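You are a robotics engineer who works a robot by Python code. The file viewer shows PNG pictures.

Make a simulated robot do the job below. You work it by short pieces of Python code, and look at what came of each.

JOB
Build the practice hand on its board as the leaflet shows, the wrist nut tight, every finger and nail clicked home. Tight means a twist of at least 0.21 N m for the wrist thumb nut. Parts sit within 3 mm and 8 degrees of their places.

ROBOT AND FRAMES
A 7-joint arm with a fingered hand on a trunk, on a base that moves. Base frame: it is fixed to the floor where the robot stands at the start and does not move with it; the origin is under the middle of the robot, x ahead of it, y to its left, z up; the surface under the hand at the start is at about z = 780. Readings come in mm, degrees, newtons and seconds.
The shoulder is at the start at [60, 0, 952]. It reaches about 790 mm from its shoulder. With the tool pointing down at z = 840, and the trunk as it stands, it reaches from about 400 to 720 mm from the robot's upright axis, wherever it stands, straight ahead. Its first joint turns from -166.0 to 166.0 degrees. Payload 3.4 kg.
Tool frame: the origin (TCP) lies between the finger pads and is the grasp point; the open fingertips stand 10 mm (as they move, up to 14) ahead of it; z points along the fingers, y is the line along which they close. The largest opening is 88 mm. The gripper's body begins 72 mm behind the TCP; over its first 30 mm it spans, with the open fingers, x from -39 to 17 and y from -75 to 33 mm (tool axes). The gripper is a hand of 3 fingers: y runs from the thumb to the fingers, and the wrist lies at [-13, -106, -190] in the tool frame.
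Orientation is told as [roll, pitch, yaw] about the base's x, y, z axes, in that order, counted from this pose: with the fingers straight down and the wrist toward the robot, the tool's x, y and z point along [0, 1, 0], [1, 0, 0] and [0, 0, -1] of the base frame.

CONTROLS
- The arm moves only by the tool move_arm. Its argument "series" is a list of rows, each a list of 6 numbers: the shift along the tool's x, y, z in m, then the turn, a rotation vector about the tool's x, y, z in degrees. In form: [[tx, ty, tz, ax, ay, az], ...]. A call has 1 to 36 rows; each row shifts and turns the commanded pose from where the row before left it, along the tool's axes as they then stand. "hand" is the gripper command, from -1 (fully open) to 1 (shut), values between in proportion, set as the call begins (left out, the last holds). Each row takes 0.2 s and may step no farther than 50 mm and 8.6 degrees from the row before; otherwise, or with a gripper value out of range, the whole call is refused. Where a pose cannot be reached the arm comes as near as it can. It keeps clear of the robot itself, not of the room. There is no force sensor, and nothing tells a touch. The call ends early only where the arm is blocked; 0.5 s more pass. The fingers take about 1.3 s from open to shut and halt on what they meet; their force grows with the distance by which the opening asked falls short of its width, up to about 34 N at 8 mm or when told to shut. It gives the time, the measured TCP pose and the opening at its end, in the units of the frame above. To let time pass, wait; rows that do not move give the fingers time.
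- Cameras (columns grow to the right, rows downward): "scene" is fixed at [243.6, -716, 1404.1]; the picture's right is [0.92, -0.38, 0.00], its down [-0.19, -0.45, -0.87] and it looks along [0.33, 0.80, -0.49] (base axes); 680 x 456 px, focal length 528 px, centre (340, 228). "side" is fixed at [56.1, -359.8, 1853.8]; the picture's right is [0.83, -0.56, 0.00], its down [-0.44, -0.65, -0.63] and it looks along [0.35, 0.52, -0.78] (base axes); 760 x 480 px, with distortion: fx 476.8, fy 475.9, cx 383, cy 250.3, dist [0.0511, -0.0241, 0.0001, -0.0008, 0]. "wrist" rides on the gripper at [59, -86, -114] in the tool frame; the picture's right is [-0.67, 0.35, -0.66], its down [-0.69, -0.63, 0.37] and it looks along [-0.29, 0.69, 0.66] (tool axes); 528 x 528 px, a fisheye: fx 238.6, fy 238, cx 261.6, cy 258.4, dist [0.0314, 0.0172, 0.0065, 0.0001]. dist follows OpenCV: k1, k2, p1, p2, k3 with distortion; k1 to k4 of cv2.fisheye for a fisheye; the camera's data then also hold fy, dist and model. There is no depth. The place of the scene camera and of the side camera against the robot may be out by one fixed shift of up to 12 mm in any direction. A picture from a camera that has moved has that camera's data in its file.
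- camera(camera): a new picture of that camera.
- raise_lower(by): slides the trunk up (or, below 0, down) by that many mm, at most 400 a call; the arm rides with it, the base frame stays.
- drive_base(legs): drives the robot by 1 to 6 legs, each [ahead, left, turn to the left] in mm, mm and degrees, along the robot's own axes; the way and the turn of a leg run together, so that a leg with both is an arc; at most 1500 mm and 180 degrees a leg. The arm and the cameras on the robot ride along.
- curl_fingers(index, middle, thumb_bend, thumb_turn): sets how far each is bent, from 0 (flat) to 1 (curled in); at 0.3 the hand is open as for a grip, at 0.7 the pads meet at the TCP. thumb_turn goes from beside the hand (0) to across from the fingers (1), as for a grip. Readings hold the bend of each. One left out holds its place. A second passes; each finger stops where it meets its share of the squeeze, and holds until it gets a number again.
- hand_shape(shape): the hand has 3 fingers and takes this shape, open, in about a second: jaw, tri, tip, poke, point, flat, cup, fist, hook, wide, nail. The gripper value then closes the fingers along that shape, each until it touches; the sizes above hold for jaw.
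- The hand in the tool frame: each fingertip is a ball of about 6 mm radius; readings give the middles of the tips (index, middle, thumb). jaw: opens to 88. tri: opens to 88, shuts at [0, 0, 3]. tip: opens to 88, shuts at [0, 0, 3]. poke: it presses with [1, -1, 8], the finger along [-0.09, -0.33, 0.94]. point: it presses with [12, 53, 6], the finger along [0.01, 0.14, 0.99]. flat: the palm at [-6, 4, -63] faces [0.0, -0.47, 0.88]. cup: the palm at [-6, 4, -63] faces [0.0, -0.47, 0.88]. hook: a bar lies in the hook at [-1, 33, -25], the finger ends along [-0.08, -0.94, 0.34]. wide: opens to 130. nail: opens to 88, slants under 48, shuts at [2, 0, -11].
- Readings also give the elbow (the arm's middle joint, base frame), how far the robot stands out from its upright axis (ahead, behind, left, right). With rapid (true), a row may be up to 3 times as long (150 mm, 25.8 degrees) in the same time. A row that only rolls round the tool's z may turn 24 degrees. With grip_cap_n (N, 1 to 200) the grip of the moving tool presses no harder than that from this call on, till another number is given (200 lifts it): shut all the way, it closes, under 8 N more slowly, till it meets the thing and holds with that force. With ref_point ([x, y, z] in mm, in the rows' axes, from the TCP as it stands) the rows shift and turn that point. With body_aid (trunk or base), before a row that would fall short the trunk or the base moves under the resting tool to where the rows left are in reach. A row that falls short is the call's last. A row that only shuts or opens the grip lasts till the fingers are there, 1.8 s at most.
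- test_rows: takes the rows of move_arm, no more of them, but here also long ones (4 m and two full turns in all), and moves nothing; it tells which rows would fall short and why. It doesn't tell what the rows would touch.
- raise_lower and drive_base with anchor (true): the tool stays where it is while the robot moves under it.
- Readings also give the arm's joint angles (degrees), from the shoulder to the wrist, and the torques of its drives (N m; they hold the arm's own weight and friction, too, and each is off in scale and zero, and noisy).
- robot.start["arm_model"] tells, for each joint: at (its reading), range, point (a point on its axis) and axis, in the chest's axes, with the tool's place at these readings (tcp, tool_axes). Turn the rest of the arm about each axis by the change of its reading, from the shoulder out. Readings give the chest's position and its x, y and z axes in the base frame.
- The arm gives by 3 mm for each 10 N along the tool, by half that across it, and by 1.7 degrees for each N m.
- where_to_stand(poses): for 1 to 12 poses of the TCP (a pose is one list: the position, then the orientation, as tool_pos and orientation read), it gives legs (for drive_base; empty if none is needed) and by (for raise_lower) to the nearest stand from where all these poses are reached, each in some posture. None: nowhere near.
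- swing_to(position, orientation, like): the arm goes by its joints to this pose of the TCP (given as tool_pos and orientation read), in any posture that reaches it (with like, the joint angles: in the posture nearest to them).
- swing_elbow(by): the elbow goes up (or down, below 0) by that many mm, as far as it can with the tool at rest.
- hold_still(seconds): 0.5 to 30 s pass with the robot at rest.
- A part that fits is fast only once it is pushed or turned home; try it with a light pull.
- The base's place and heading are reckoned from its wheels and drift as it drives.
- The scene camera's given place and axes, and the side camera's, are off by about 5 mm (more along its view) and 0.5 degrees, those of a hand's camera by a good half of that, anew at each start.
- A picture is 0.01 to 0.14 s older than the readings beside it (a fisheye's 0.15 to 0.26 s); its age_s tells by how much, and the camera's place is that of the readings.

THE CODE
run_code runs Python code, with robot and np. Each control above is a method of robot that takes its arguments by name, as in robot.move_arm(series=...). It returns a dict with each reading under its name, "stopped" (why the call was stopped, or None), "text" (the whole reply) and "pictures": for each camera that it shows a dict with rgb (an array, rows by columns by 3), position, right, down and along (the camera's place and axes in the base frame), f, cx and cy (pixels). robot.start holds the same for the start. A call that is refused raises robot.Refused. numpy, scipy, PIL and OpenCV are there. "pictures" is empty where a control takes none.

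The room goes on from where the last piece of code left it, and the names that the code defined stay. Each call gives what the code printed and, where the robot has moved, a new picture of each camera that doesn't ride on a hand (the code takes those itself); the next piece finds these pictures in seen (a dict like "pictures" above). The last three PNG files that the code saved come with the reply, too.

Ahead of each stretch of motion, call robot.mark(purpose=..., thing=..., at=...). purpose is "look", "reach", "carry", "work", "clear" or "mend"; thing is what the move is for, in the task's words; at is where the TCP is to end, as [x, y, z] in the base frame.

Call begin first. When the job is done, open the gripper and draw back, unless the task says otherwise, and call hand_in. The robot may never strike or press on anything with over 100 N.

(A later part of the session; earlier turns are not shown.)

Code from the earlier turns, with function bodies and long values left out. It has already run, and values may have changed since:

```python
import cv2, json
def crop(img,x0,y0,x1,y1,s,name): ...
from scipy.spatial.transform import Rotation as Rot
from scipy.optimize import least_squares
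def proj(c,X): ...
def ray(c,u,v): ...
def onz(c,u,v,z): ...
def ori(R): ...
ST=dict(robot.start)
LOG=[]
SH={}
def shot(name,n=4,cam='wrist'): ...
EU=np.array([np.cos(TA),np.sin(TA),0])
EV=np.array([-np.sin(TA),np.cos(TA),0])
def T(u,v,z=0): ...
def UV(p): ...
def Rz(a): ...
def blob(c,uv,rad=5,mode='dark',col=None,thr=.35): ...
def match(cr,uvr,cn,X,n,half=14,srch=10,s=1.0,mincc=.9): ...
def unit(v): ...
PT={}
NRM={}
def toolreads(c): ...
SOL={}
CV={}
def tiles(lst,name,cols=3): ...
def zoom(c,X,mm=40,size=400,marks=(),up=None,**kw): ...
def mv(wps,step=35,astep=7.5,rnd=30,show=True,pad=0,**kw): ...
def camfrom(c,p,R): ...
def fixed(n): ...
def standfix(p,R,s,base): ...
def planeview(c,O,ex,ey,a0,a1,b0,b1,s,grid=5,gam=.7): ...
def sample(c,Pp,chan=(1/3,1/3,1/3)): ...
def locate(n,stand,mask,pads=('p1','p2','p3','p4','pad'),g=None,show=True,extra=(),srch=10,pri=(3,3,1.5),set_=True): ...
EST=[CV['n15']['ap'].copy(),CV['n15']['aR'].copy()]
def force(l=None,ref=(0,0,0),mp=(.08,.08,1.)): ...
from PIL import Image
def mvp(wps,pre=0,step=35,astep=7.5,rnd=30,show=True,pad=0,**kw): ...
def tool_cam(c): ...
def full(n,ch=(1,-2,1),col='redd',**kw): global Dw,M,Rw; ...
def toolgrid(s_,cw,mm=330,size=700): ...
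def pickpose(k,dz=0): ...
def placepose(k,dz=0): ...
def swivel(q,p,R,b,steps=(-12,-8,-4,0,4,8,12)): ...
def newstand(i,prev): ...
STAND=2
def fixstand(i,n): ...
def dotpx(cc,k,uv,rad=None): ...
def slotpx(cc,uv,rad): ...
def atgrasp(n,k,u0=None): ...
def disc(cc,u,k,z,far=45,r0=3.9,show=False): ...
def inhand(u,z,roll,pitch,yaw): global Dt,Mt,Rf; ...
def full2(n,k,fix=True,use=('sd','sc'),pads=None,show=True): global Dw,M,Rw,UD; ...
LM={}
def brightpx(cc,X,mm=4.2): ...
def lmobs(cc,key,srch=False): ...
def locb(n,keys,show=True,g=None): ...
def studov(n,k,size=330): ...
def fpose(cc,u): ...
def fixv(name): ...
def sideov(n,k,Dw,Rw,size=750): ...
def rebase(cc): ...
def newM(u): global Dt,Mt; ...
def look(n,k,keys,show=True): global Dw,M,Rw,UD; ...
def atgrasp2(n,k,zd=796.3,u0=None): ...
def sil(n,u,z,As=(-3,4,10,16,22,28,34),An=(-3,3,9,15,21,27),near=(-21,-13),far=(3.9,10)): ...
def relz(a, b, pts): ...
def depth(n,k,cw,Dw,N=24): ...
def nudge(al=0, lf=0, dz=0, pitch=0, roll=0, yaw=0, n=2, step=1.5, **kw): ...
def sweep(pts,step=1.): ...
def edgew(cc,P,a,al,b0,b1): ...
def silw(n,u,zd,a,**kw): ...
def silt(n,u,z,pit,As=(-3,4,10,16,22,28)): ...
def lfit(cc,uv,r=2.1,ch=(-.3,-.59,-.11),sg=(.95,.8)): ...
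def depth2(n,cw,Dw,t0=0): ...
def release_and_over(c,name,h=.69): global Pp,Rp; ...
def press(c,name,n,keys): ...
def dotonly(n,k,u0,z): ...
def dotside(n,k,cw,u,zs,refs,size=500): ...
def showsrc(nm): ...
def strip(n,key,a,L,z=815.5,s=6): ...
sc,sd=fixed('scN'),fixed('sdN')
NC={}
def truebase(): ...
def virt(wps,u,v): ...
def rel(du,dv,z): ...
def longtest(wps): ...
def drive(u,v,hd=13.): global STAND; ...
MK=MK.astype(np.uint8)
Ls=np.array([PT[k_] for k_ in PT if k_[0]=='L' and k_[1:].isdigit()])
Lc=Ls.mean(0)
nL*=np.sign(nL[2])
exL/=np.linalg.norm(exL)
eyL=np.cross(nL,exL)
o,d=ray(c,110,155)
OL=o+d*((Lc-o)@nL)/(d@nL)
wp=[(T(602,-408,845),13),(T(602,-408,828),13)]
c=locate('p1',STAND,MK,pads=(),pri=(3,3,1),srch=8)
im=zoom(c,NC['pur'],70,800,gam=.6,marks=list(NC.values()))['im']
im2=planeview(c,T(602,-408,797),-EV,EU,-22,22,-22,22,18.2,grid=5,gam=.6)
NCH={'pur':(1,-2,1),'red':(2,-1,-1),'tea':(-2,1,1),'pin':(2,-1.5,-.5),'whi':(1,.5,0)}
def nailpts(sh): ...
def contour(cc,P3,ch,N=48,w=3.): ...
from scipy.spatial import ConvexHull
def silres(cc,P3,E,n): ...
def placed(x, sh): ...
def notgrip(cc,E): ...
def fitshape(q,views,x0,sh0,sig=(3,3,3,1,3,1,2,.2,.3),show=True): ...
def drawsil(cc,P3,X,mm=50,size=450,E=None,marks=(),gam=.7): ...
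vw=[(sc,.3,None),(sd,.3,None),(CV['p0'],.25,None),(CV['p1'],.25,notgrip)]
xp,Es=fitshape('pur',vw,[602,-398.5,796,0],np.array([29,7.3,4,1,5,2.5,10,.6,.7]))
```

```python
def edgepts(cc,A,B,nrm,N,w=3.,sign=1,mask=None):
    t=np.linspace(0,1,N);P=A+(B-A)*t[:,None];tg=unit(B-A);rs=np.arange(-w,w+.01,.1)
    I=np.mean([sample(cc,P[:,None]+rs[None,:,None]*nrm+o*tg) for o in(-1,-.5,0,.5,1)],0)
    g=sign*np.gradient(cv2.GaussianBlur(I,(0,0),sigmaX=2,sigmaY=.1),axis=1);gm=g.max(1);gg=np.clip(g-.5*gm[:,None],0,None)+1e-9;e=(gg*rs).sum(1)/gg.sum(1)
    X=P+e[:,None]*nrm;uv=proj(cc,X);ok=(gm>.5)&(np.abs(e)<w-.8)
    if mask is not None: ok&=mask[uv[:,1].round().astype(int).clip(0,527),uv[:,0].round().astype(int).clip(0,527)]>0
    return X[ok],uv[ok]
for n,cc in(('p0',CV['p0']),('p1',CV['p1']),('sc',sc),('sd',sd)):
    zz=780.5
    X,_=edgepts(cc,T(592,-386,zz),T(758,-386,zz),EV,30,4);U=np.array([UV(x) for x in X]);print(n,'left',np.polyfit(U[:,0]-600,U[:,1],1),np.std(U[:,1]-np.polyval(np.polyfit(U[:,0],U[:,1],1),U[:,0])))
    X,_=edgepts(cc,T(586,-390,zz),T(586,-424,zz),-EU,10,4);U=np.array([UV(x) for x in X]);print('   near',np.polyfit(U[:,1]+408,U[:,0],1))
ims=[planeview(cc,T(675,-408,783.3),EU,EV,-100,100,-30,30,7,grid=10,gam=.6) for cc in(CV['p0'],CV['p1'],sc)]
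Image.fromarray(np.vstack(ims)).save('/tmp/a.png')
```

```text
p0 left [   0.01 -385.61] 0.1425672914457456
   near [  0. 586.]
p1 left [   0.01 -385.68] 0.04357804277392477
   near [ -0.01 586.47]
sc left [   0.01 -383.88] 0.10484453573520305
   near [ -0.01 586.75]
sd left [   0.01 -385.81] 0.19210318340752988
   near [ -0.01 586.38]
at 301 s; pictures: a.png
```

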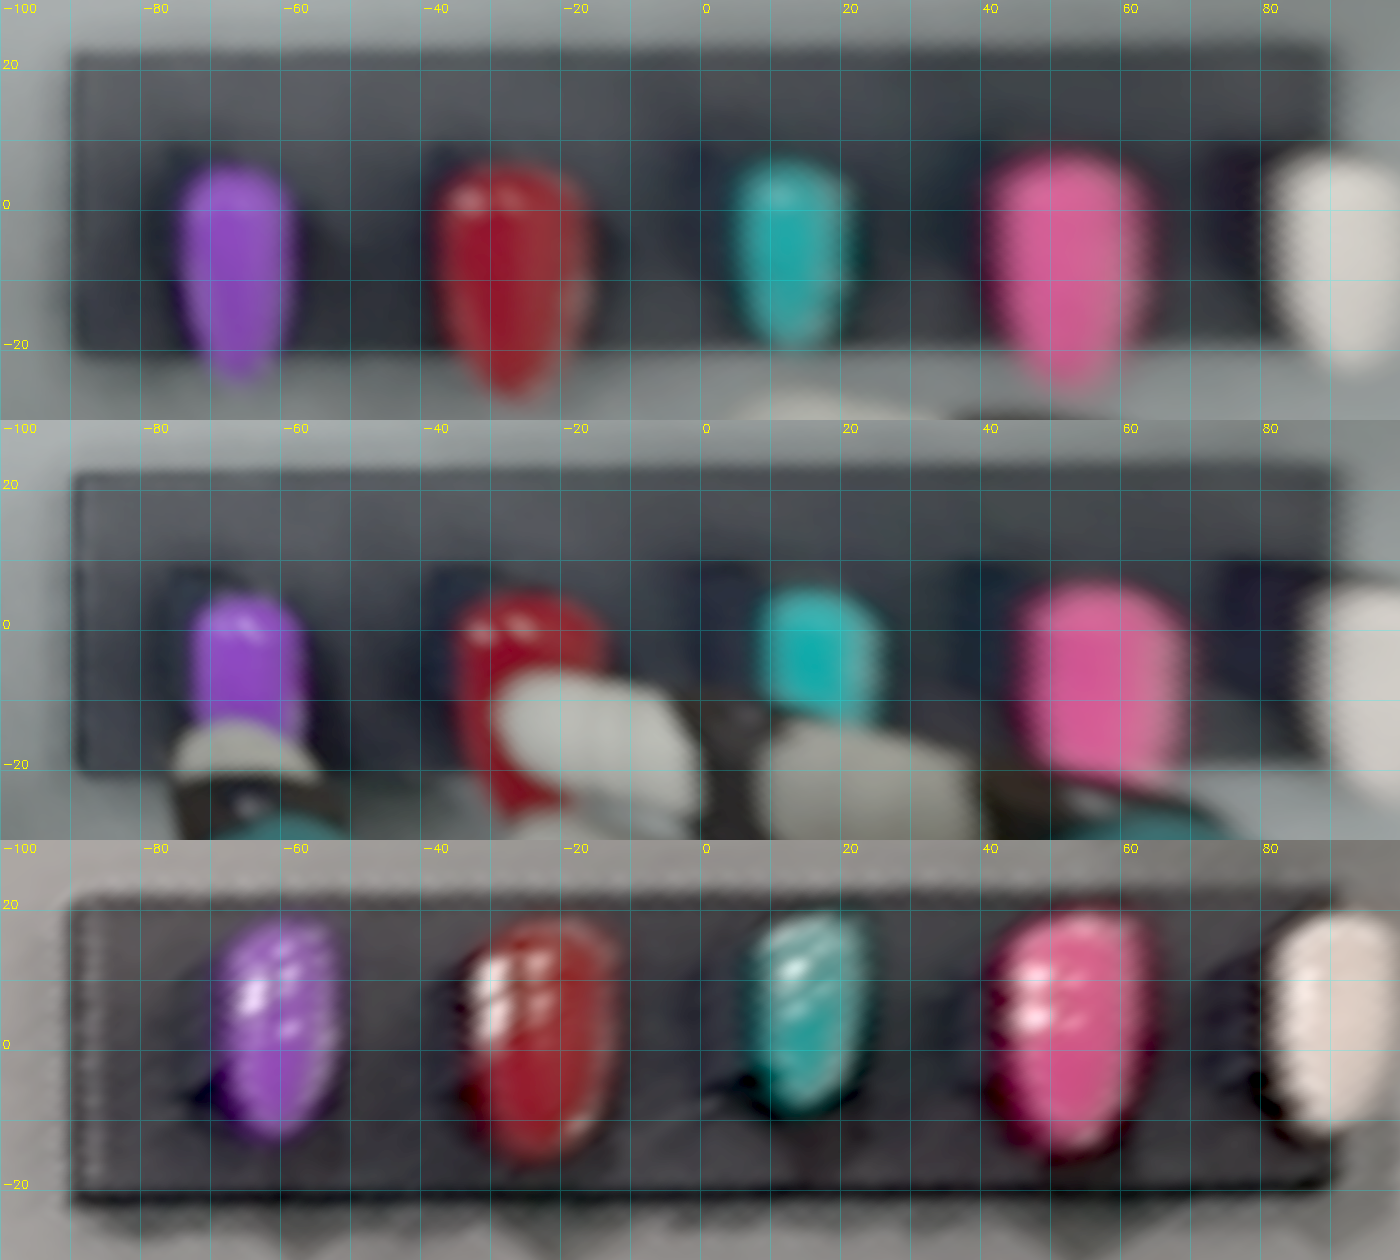

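```python
NS={'pur':xp}
for q,u0,sh in(('red',639,[31,9,5,1,6,2.3,11,.5,.7]),('tea',676,[24,6,4,.7,5,2.3,9,.5,.7]),('pin',713,[31,8,5,.7,6,2.3,11,.5,.7]),('whi',750,[28,7,4.5,.7,5.5,2.3,10,.5,.7])):
    NS[q],Es=fitshape(q,[(sc,.3,None),(sd,.3,None),(CV['p0'],.25,None)],[u0,-399,796.2,0],np.array(sh,float),sig=(3,3,1,.5,1,.3,1.5,.1,.2))
rebase(CV['p1']);F0=force()[0]
mv([(T(602.2,-408.6,815),13.4),(T(602.2,-408.6,800.7),13.4)],step=12,rnd=0)
shot('p2',10);c=locate('p2',STAND,MK,pads=(),pri=(3,3,1),srch=8,set_=False);print(UV(c['ap']),ST['fingertips'],(force()[0]-F0)[:3])
shot('scp2',10,'scene')
tiles([drawsil(c,placed(xp[:4],xp[4:]),NC['pur'],70,700),zoom(fixed('scp2'),NC['pur'],70,700,sharp=.7,gam=.7)['im']],'/tmp/a.png',2)
crop(c['rgb'],190,230,330,370,7,'/tmp/b.png')
```

```text
red pose [ 638.87 -399.08  796.24   -0.08] [0.23 0.14 0.29 0.57] 
 shape [30.27  8.46  4.88  0.51  6.32  2.32 11.31  0.49  0.84] [0.26 0.18 0.71 0.54 0.75 0.21 1.1  0.05 0.22] rms [0.35, 0.16, 0.13]
tea pose [ 676.14 -398.98  795.65   -0.28] [0.26 0.17 0.32 0.68] 
 shape [23.15  4.91  5.36  0.64  5.24  2.25  7.94  0.45  0.85] [0.27 0.24 0.71 0.47 0.79 0.25 1.48 0.06 0.2 ] rms [0.19, 0.21, 0.1]
pin pose [ 713.35 -398.19  796.05    0.03] [0.32 0.18 0.31 0.65] 
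 shape [29.57  7.82  4.79  0.39  6.43  2.22 11.25  0.45  0.92] [0.29 0.23 0.65 0.5  0.81 0.23 1.18 0.05 0.24] rms [0.17, 0.16, 0.08]
whi pose [ 750.07 -398.19  795.77    0.94] [0.34 0.18 0.34 0.71] 
 shape [27.6   6.44  4.85  0.72  5.71  2.27 10.49  0.51  0.82] [0.39 0.25 0.61 0.43 0.78 0.24 1.23 0.06 0.19] rms [0.14, 0.12, 0.15]
t 301.8 pos [679.4, -259.9, 800.1] ori [0.3, 0.1, 13.1] w 23.7 stop None 
  q [48.4, 39.0, 20.1, 87.3, 19.5, 26.3, -51.5] base [92.0, -151.3, 12.6] trunk [-426.0, 164.0]
p2 n 5 [] med 0.14 d [ 1.6  -1.7   1.23 -0.08 -0.12  0.13] sd [0.75 0.26 0.51] 
  at [ 678.41 -262.86  801.3 ] [ 0.21 -0.04 13.19] vs est [-0.27 -0.2   0.6 ]
[ 601.89 -408.73  801.3 ] [[5.7, 17.5, 3.8], [-9.1, 18.0, 3.2], [-0.9, -17.8, 1.4]] [-0.13  0.12 -0.62]
at 302 s; pictures: scene, side, a.png, b.png
```

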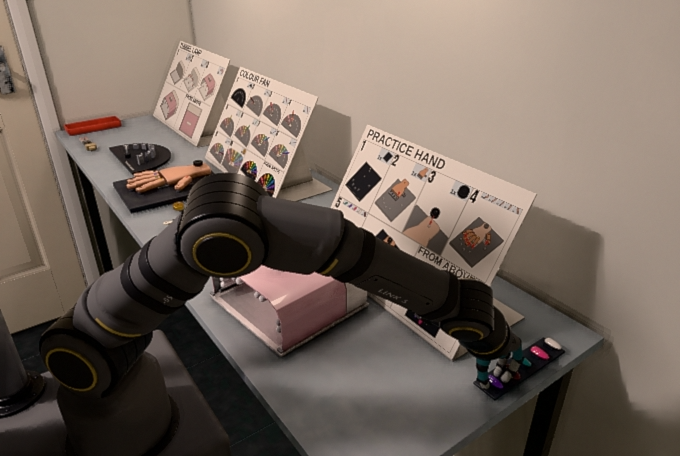

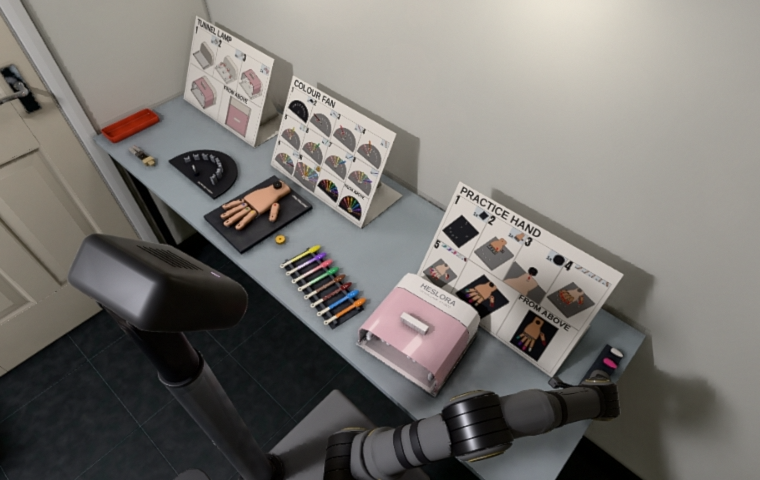

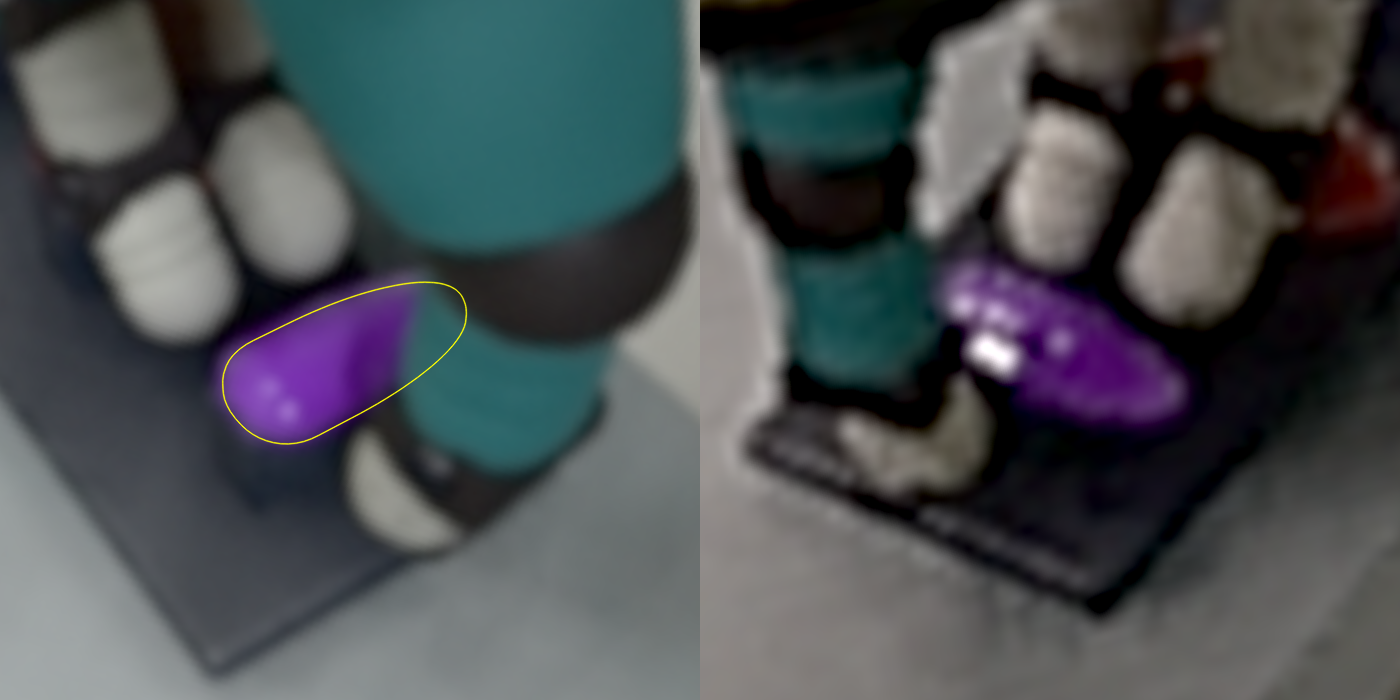

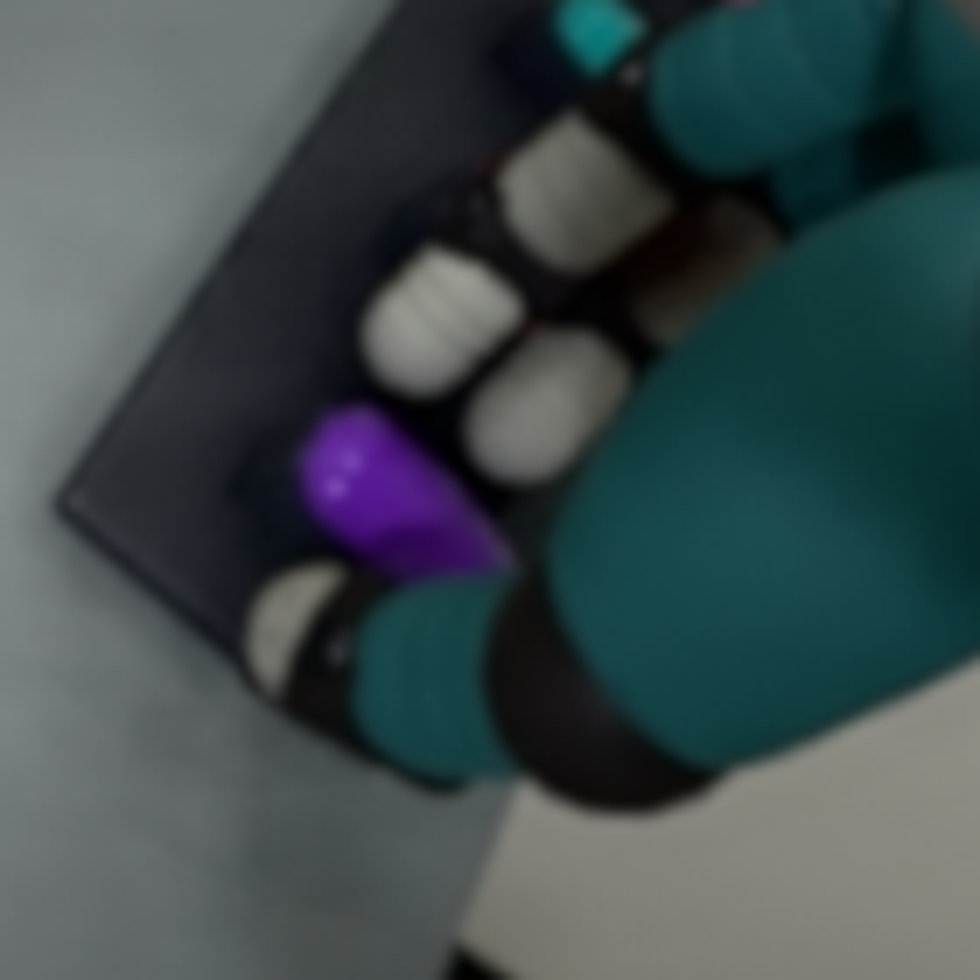

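```python
def autohand(c,w):
    # pixels covered by the gripper (tool-frame spheres along the fingers)
    m=np.ones((528,528),np.uint8);yy,xx=np.mgrid[:528,:528];m[np.hypot(xx-262,yy-258)>280]=0
    d=(23.7-w)/2*np.array([-.75,.95]) # px shift of the fingers on closing
    F=np.array([[238,274],[243,256],[259,245],[281,232],[300,215],[335,205],[528,215],[528,400],[300,310],[260,304],[251,292],[241,287]],float)
    Th=np.array([[222,322],[226,311],[238,307],[262,309],[270,295],[528,300],[528,528],[380,528],[370,345],[275,349],[250,346],[227,333]],float)
    for P in(F,F+d,Th,Th-d): cv2.fillPoly(m,[np.round(P).astype(np.int32)],0)
    return m
RK=dict(left=(T(590,-385.74,780.5),T(760,-384.21,780.5),EV,40),near=(T(586.1,-389,780.5),T(586.4,-425,780.5),-EU,12))
def locr(n,nails=(),w=None,show=True,pri=(3,3,1.),srch=8,useL=True):
    c=SH[n];m=autohand(c,ST['width'] if w is None else w)
    cc=locate(n,STAND,m,pads=(),pri=pri,srch=srch,set_=False,show=False);o=cc['obs'] if useL else [];p,R=cc['ap'],cc['aR'];p0,R0_=standfix(*toolreads(c),STAND,c['base'])
    X=np.array([PT[k] for k,_,_ in o]).reshape(-1,3);U=np.array([u for _,u,_ in o]).reshape(-1,2)
    for it in range(3):
        cc=camfrom(c,p,R);ED=[];NE=[]
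        for key,(A,B,nr,N) in RK.items():
            _,uv=edgepts(cc,A,B,nr,N,3.5 if it==0 else 2.5,mask=m)
            if len(uv): ED.append((key,A,B,uv))
        for q in nails:
            P=placed(NS[q][:4],NS[q][4:]);E,nn,ct=contour(cc,P,NCH[q],N=32);ok=(cv2.erode(m,np.ones((3,3),np.uint8))[E[:,1].round().astype(int),E[:,0].round().astype(int)]>0)&(ct>25)
            if ok.sum()>3: NE.append((q,P,E[ok]))
        def f(x,parts=False):
            k_=camfrom(c,p0+x[:3],Rot.from_rotvec(np.radians(x[3:])).as_matrix()@R0_);r={'L':((proj(k_,X)-U)/.35).ravel() if len(X) else np.zeros(0)}
            for key,A,B,uv in ED:
                nr=unit(np.cross(A-k_['position'],B-k_['position']));r[key]=np.array([ray(k_,*u)[1]@nr for u in uv])*238/.3
            for q,P,E in NE: r[q]=silres(k_,P,E,None)/.45
            if parts: return r
            return np.concatenate(list(r.values())+[x[:3]/pri,x[3:]/.2])
        s=least_squares(f,np.r_[p-p0,Rot.from_matrix(R@R0_.T).as_rotvec(degrees=True)],loss='soft_l1',f_scale=1.5);p=p0+s.x[:3];R=Rot.from_rotvec(np.radians(s.x[3:])).as_matrix()@R0_
    cc=camfrom(c,p,R);cc['ap']=p;cc['aR']=R;CV[n]=cc
    if show: print(n,'d',s.x,'sd',np.sqrt(np.diag(np.linalg.inv(s.jac.T@s.jac)))[:3],{k_:(len(v),round(float(np.sqrt(np.mean(v**2))),1)) for k_,v in f(s.x,True).items() if len(v)},'\n  at uv',UV(p),ori(R))
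    return cc
allN=list(NS)
for n,w in(('p0',25.5),('p1',23.7),('p2',23.7)): c=locr(n,allN,w)
im=c['rgb'].copy();im[autohand(c,23.7)==0]//=2;crop(im,150,150,400,400,4,'/tmp/a.png')
```

```text
p0 d [ 0.17 -0.02  0.04  0.18  0.14  0.05] sd [0.1  0.12 0.16] {'L': (48, 0.6), 'left': (40, 0.4), 'near': (12, 0.4), 'pur': (32, 0.2), 'red': (32, 0.2), 'tea': (26, 0.3), 'pin': (23, 0.2), 'whi': (32, 0.4)} 
  at uv [ 584.1  -406.19  887.63] [-0.2   0.11 13.18]
p1 d [ 0.77 -1.51  1.31  0.    0.05  0.23] sd [0.08 0.09 0.17] {'L': (22, 0.9), 'left': (40, 0.1), 'near': (12, 0.2), 'pur': (18, 0.4), 'red': (11, 0.4), 'tea': (10, 0.7), 'pin': (21, 0.4), 'whi': (32, 0.6)} 
  at uv [ 602.69 -409.93  827.73] [-0.37  0.07 13.26]
p2 d [ 1.37 -1.59  1.11 -0.03  0.11  0.13] sd [0.12 0.07 0.19] {'L': (12, 1.0), 'left': (40, 0.2), 'near': (7, 0.2), 'pur': (12, 0.5), 'tea': (9, 0.5), 'pin': (17, 0.3), 'whi': (30, 0.4)} 
  at uv [ 601.69 -408.58  801.17] [ 0.31  0.17 13.2 ]
at 302 s; pictures: a.png
```

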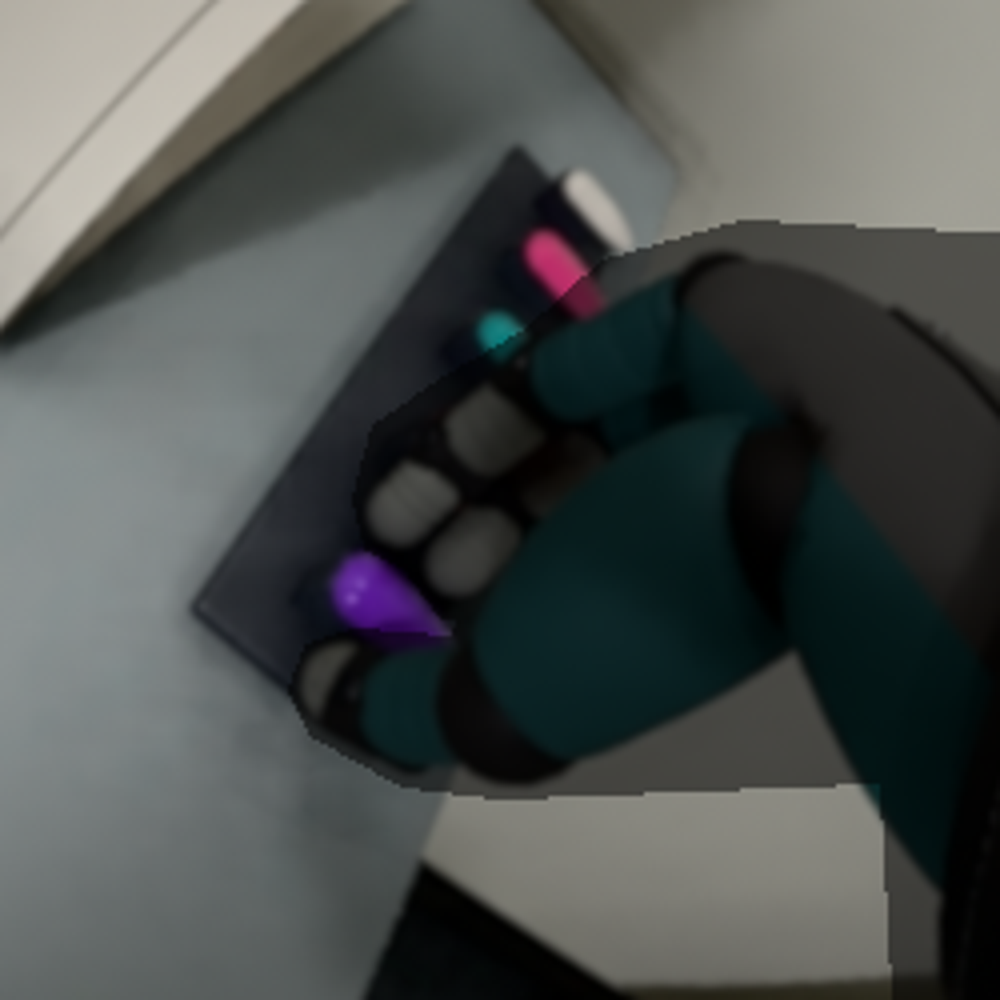

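```python
rebase(CV['p2']);F0=force()[0]
mvp([(EST[0],EST[1])],hand=.95,grip_cap_n=5,pad=1)
shot('p3',10);c=locr('p3',['tea','pin','whi']);print(ST['fingertips'],(force()[0]-F0)[:3])
shot('scp3',10,'scene');P3=placed(xp[:4],xp[4:])
tiles([drawsil(c,P3,NC['pur'],60,700),drawsil(fixed('scp3'),P3,NC['pur'],60,700)],'/tmp/a.png',2)
```

```text
t 303.4 pos [679.3, -259.8, 799.6] ori [0.3, 0.1, 13.1] w 8.9 stop None 
  q [48.4, 39.0, 20.1, 87.3, 19.6, 26.3, -51.5] base [92.0, -151.3, 12.6] trunk [-426.0, 164.0]
p3 d [ 0.55 -1.75  0.42  0.16  0.06  0.1 ] sd [0.13 0.08 0.21] {'L': (12, 1.4), 'left': (40, 0.2), 'near': (6, 0.6), 'tea': (9, 0.9), 'pin': (17, 0.4), 'whi': (32, 0.5)} 
  at uv [ 600.83 -408.41  800.03] [ 0.49  0.11 13.18]
[[4.1, 7.7, 3.3], [-8.7, 9.1, 2.7], [-0.4, -11.8, 2.3]] [-0.7   0.04  1.83]
at 303 s; pictures: scene, side, a.png
```

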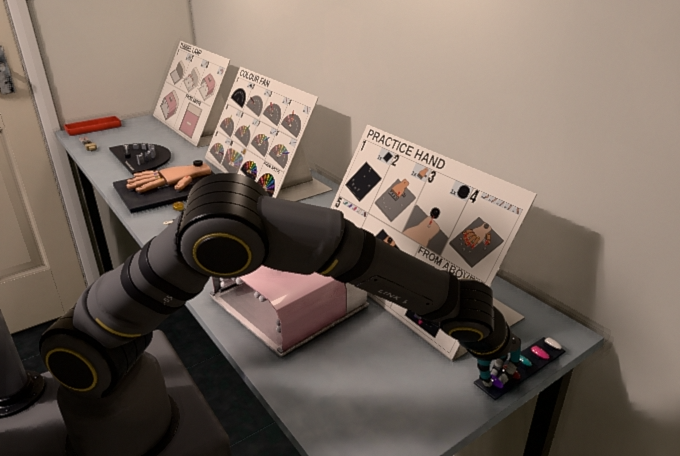

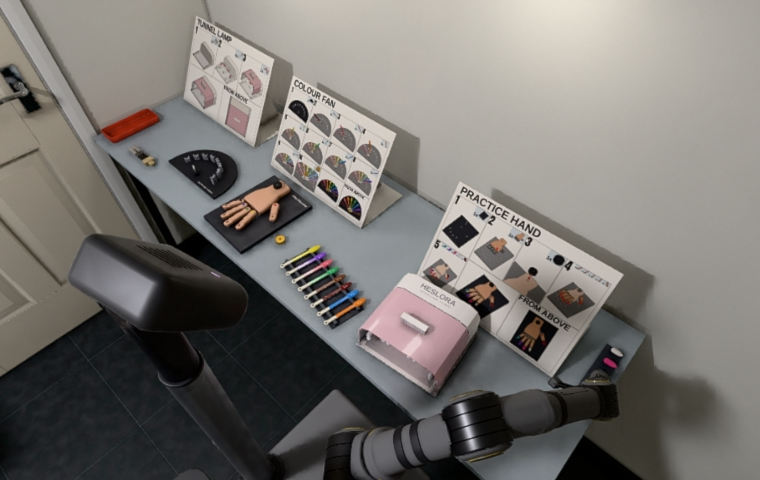

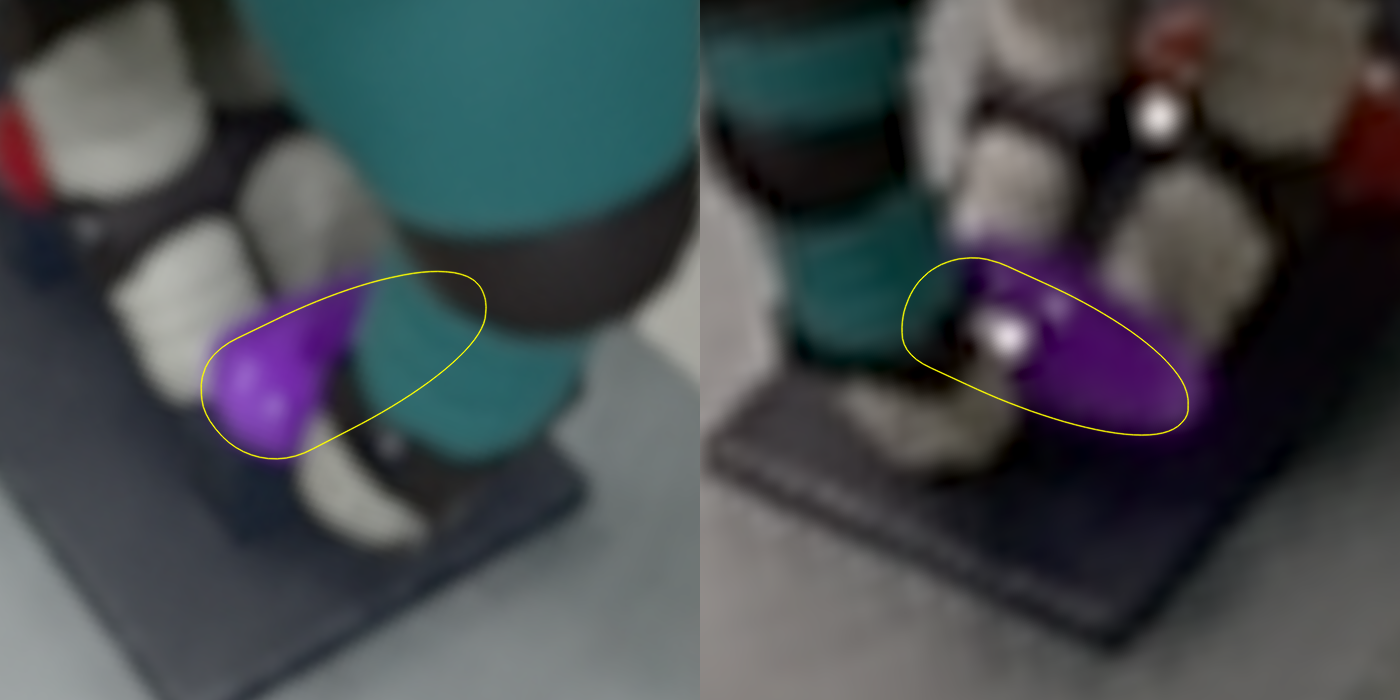

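```python
def tipov(n,cam=None,mm=50,size=500):
    cc=CV[n];k_=cam or cc;X=cc['ap']+cc['aR']@[-2,0,3];v=zoom(k_,X,mm,size,gam=.7)
    for t in SH[n]['tips']:
        P=cc['ap']+cc['aR']@t;q=proj(v,P);r=6*v['f']/np.linalg.norm(P-v['position']);cv2.circle(v['im'],(int(q[0]),int(q[1])),int(r),(255,255,0),1)
    return v['im']
tiles([tipov('p2'),tipov('p3'),tipov('y10'),tipov('p2',fixed('scp2')),tipov('p3',fixed('scp3')),tipov('y9')],'/tmp/a.png',3);print(SOL['ex'])
```

```text
[-0.74 -2.41 -4.28  0.02 -0.21  0.22]
at 303 s; pictures: a.png
```

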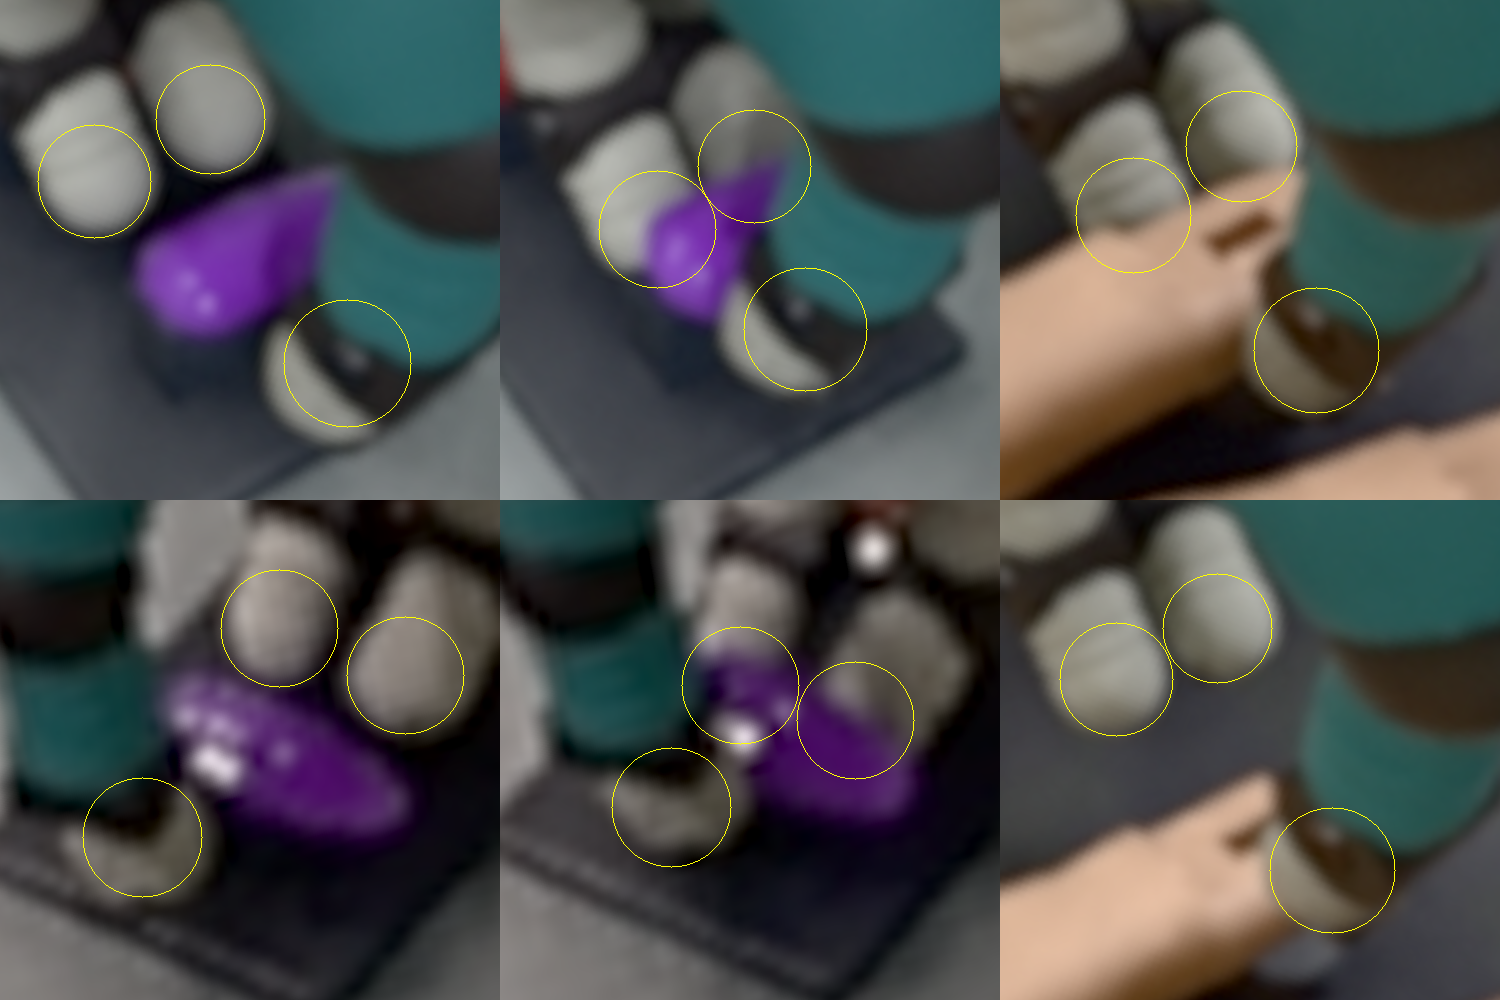

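```python
shot('scp3',30,'scene')
for n in('scN','scp2','scp3'):
    cc=fixed(n)
    X,_=edgepts(cc,T(586,-392,780.5),T(586,-424,780.5),-EU,10,4);U=np.array([UV(x) for x in X]);a=np.median(U[:,0])
    X,_=edgepts(cc,T(592,-429,780.5),T(650,-428.5,780.5),-EV,20,4);U=np.array([UV(x) for x in X]);print(n,a,np.median(U[:,1]),np.polyfit(U[:,0]-600,U[:,1],1))
ims=[planeview(fixed(n),T(602,-408,797),-EV,EU,-25,30,-25,25,10,grid=5,gam=.6) for n in('scN','scp2','scp3')]
ims2=[planeview(CV[n],T(602,-408,797),-EV,EU,-25,30,-25,25,10,grid=5,gam=.6) for n in('p1','p2','p3')]
Image.fromarray(np.vstack([np.hstack(ims),np.hstack(ims2)])).save('/tmp/a.png')
print([np.array(l['fingertips']).tolist() for l in LOG[-3:]],ST['bend'])
```

```text
scN 586.7275448272632 -429.5865307606073 [  -0.   -429.57]
scp2 586.7750131706077 -429.37499029857497 [  -0.03 -429.2 ]
scp3 587.5291054067948 -429.3717042562494 [  -0.04 -429.17]
[[[5.7, 17.5, 3.8], [-9.1, 18.0, 3.2], [-0.9, -17.8, 1.4]], [[5.7, 17.5, 3.8], [-9.1, 18.0, 3.2], [-0.9, -17.8, 1.4]], [[4.1, 7.7, 3.3], [-8.7, 9.1, 2.7], [-0.4, -11.8, 2.3]]] [0.68, 0.68, 0.65, 1.0]
at 303 s; pictures: a.png
```

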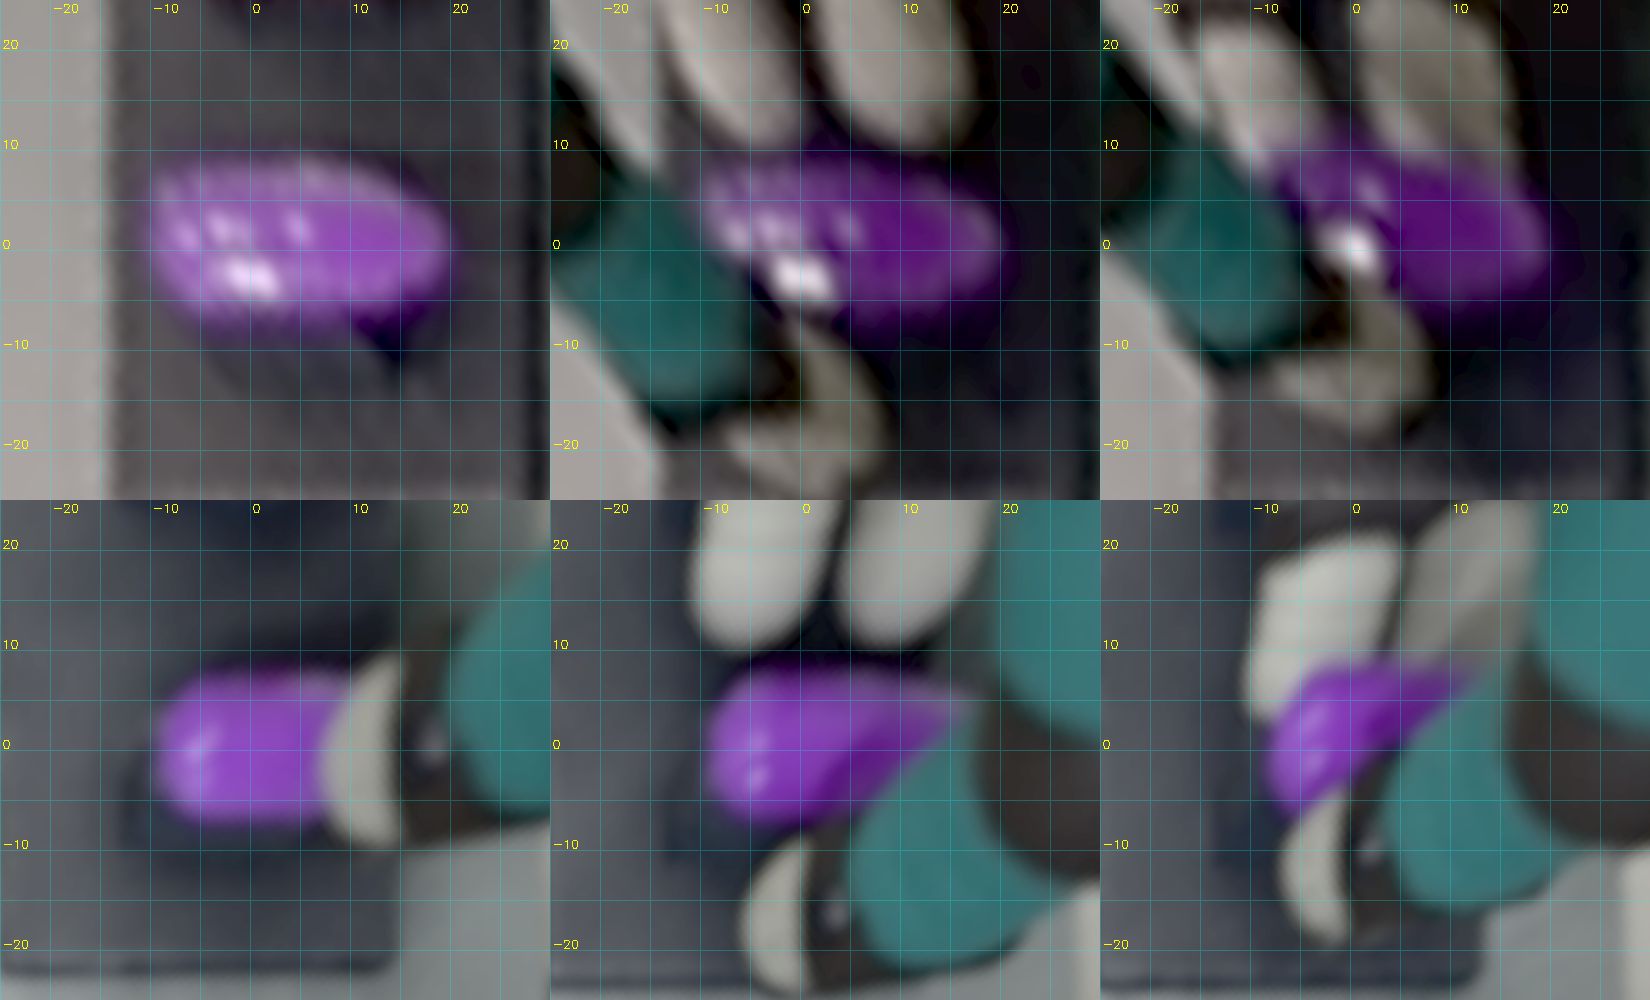

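```python
shot('sdp3',30,'side')
for n in('scN','scp2','scp3','sdN','sdp3'):
    cc=fixed(n);print(n,[ (q,UV(onz(cc,*blob(cc,proj(cc,NC[q]),12 if n[1]=='c' else 8,'col',ch,.5),798))[:2]) for q,ch in(('pin',(2,-1.5,-.5)),('whi',(1,1,1)))])
for n in('p2','p3'):
    cc=tool_cam(SH[n]);k_=CV['p2'];print(n,[np.round(blob(cc,proj(k_,NC[q])+o,5,'col',ch,.5),2) for q,ch,o in(('whi',(1,1,1),[-2,-2]),)],[ (key,np.round(match(CV['p2'],proj(CV['p2'],PT[key]),dict(camfrom(SH[n],CV['p2']['ap'],CV['p2']['aR'])),PT[key],NRM[key],half=12,srch=5)-proj(CV['p2'],PT[key]),2)) for key in [o_[0] for o_ in locate('p2',STAND,autohand(SH['p2'],23),pads=(),show=False,set_=False)['obs']][:5]])
c=locr('p2',allN,23.7,show=False)
a=cv2.resize(SH['p2']['rgb'][170:350,185:330],None,fx=5,fy=5,interpolation=cv2.INTER_CUBIC);b=cv2.resize(SH['p3']['rgb'][170:350,185:330],None,fx=5,fy=5,interpolation=cv2.INTER_CUBIC)
Image.fromarray((255*(np.hstack([a,b])/255)**.6).astype(np.uint8)).save('/tmp/a.png')
```

```text
scN [('pin', array([ 712.67, -412.66])), ('whi', array([ 748.48, -410.41]))]
scp2 [('pin', array([ 712.69, -412.88])), ('whi', array([ 748.14, -410.47]))]
scp3 [('pin', array([ 713.29, -412.79])), ('whi', array([ 748.61, -409.85]))]
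sdN [('pin', array([ 712.01, -412.35])), ('whi', array([ 749.14, -410.7 ]))]
sdp3 [('pin', array([ 712.85, -412.21])), ('whi', array([ 749.88, -410.61]))]
p2 [array([298.48, 200.44])] [('L6', array([-0.23,  0.12])), ('L8', array([0.07, 0.03])), ('L63', array([0.  , 0.26])), ('L67', array([ 0.01, -0.04])), ('L70', array([0.05, 0.02]))]
p3 [array([299.6, 200.1])] [('L6', array([ 1.23, -0.81])), ('L8', array([ 1.51, -0.79])), ('L63', array([ 1.22, -0.8 ])), ('L67', array([ 0.79, -0.91])), ('L70', array([ 1.07, -1.01]))]
at 303 s; pictures: a.png
```

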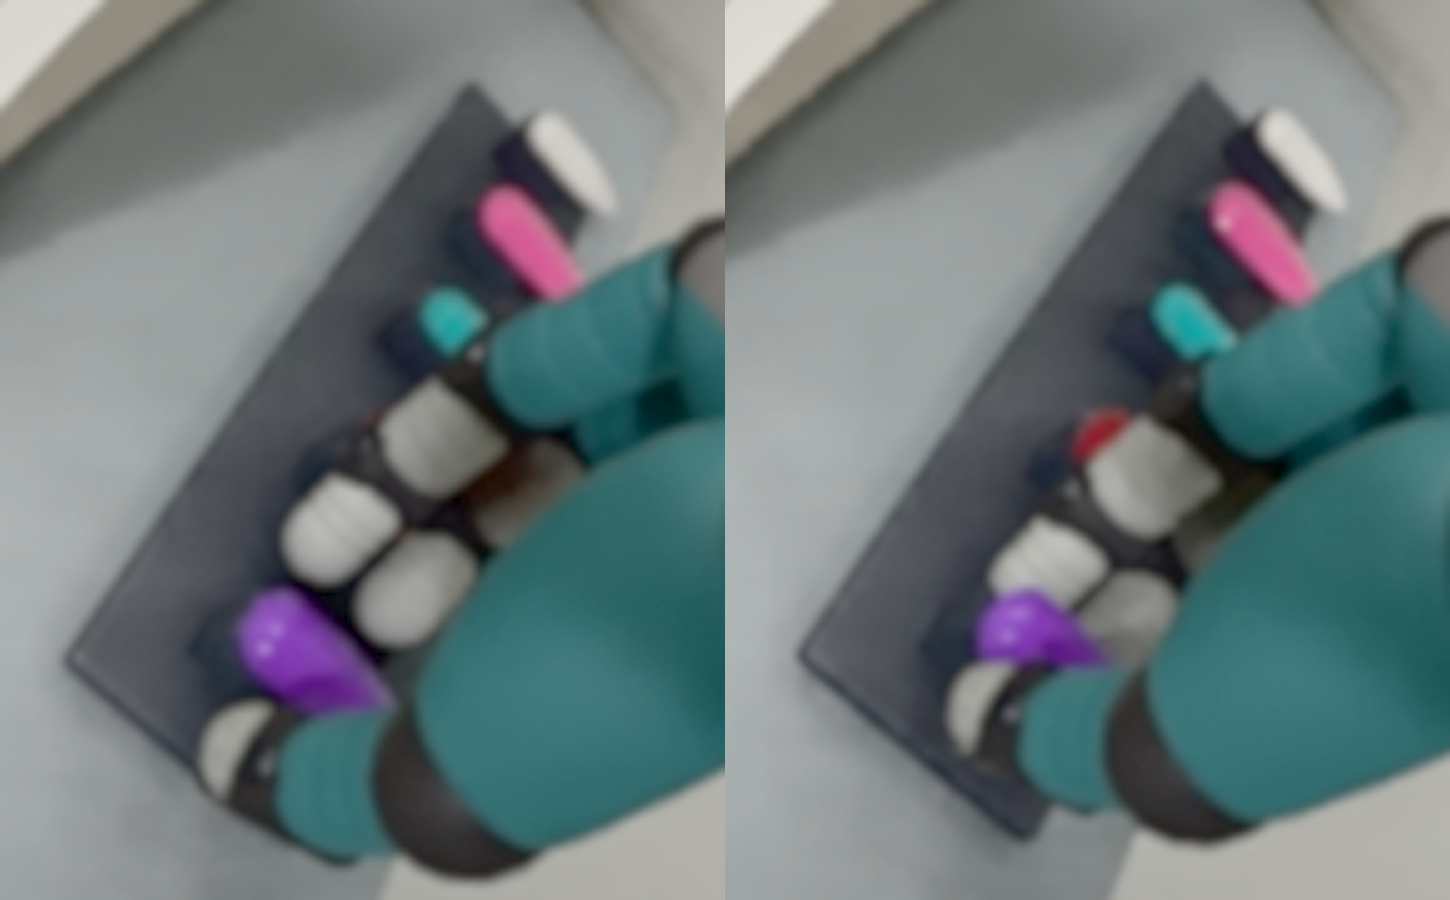

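```python
robot.mark(purpose='carry',thing='purple nail',at=[float(v) for v in LM['sblu'][1]+[0,0,5]])
mv([(EST[0]+[0,0,5],EST[1])],step=2.5)
shot('p4',10);shot('scp4',20,'scene');print(ST['fingertips'],(force()[0]-F0)[:3])
ims=[planeview(fixed(n),T(602,-408,797),-EV,EU,-25,35,-30,25,9,grid=5,gam=.6) for n in('scp2','scp3','scp4')]
Image.fromarray(np.hstack(ims)).save('/tmp/a.png')
def wcrop(ns,s=6,box=(190,260,300,350)):
    return (255*(np.hstack([cv2.resize(SH[n]['rgb'][box[1]:box[3],box[0]:box[2]],None,fx=s,fy=s,interpolation=cv2.INTER_CUBIC) for n in ns])/255)**.6).astype(np.uint8)
Image.fromarray(wcrop(['p3','p4'],7)).save('/tmp/b.png')
```

```text
t 304.5 pos [680.8, -259.7, 805.5] ori [0.3, 0.1, 13.1] w 9.1 stop None 
  q [48.3, 38.6, 19.9, 87.0, 19.5, 26.9, -51.1] base [92.1, -151.3, 12.6] trunk [-426.0, 164.0]
[[4.1, 7.7, 3.3], [-8.7, 9.1, 2.7], [-0.4, -11.8, 2.3]] [-1.54  0.01  3.06]
at 305 s; pictures: scene, side, a.png, b.png
```

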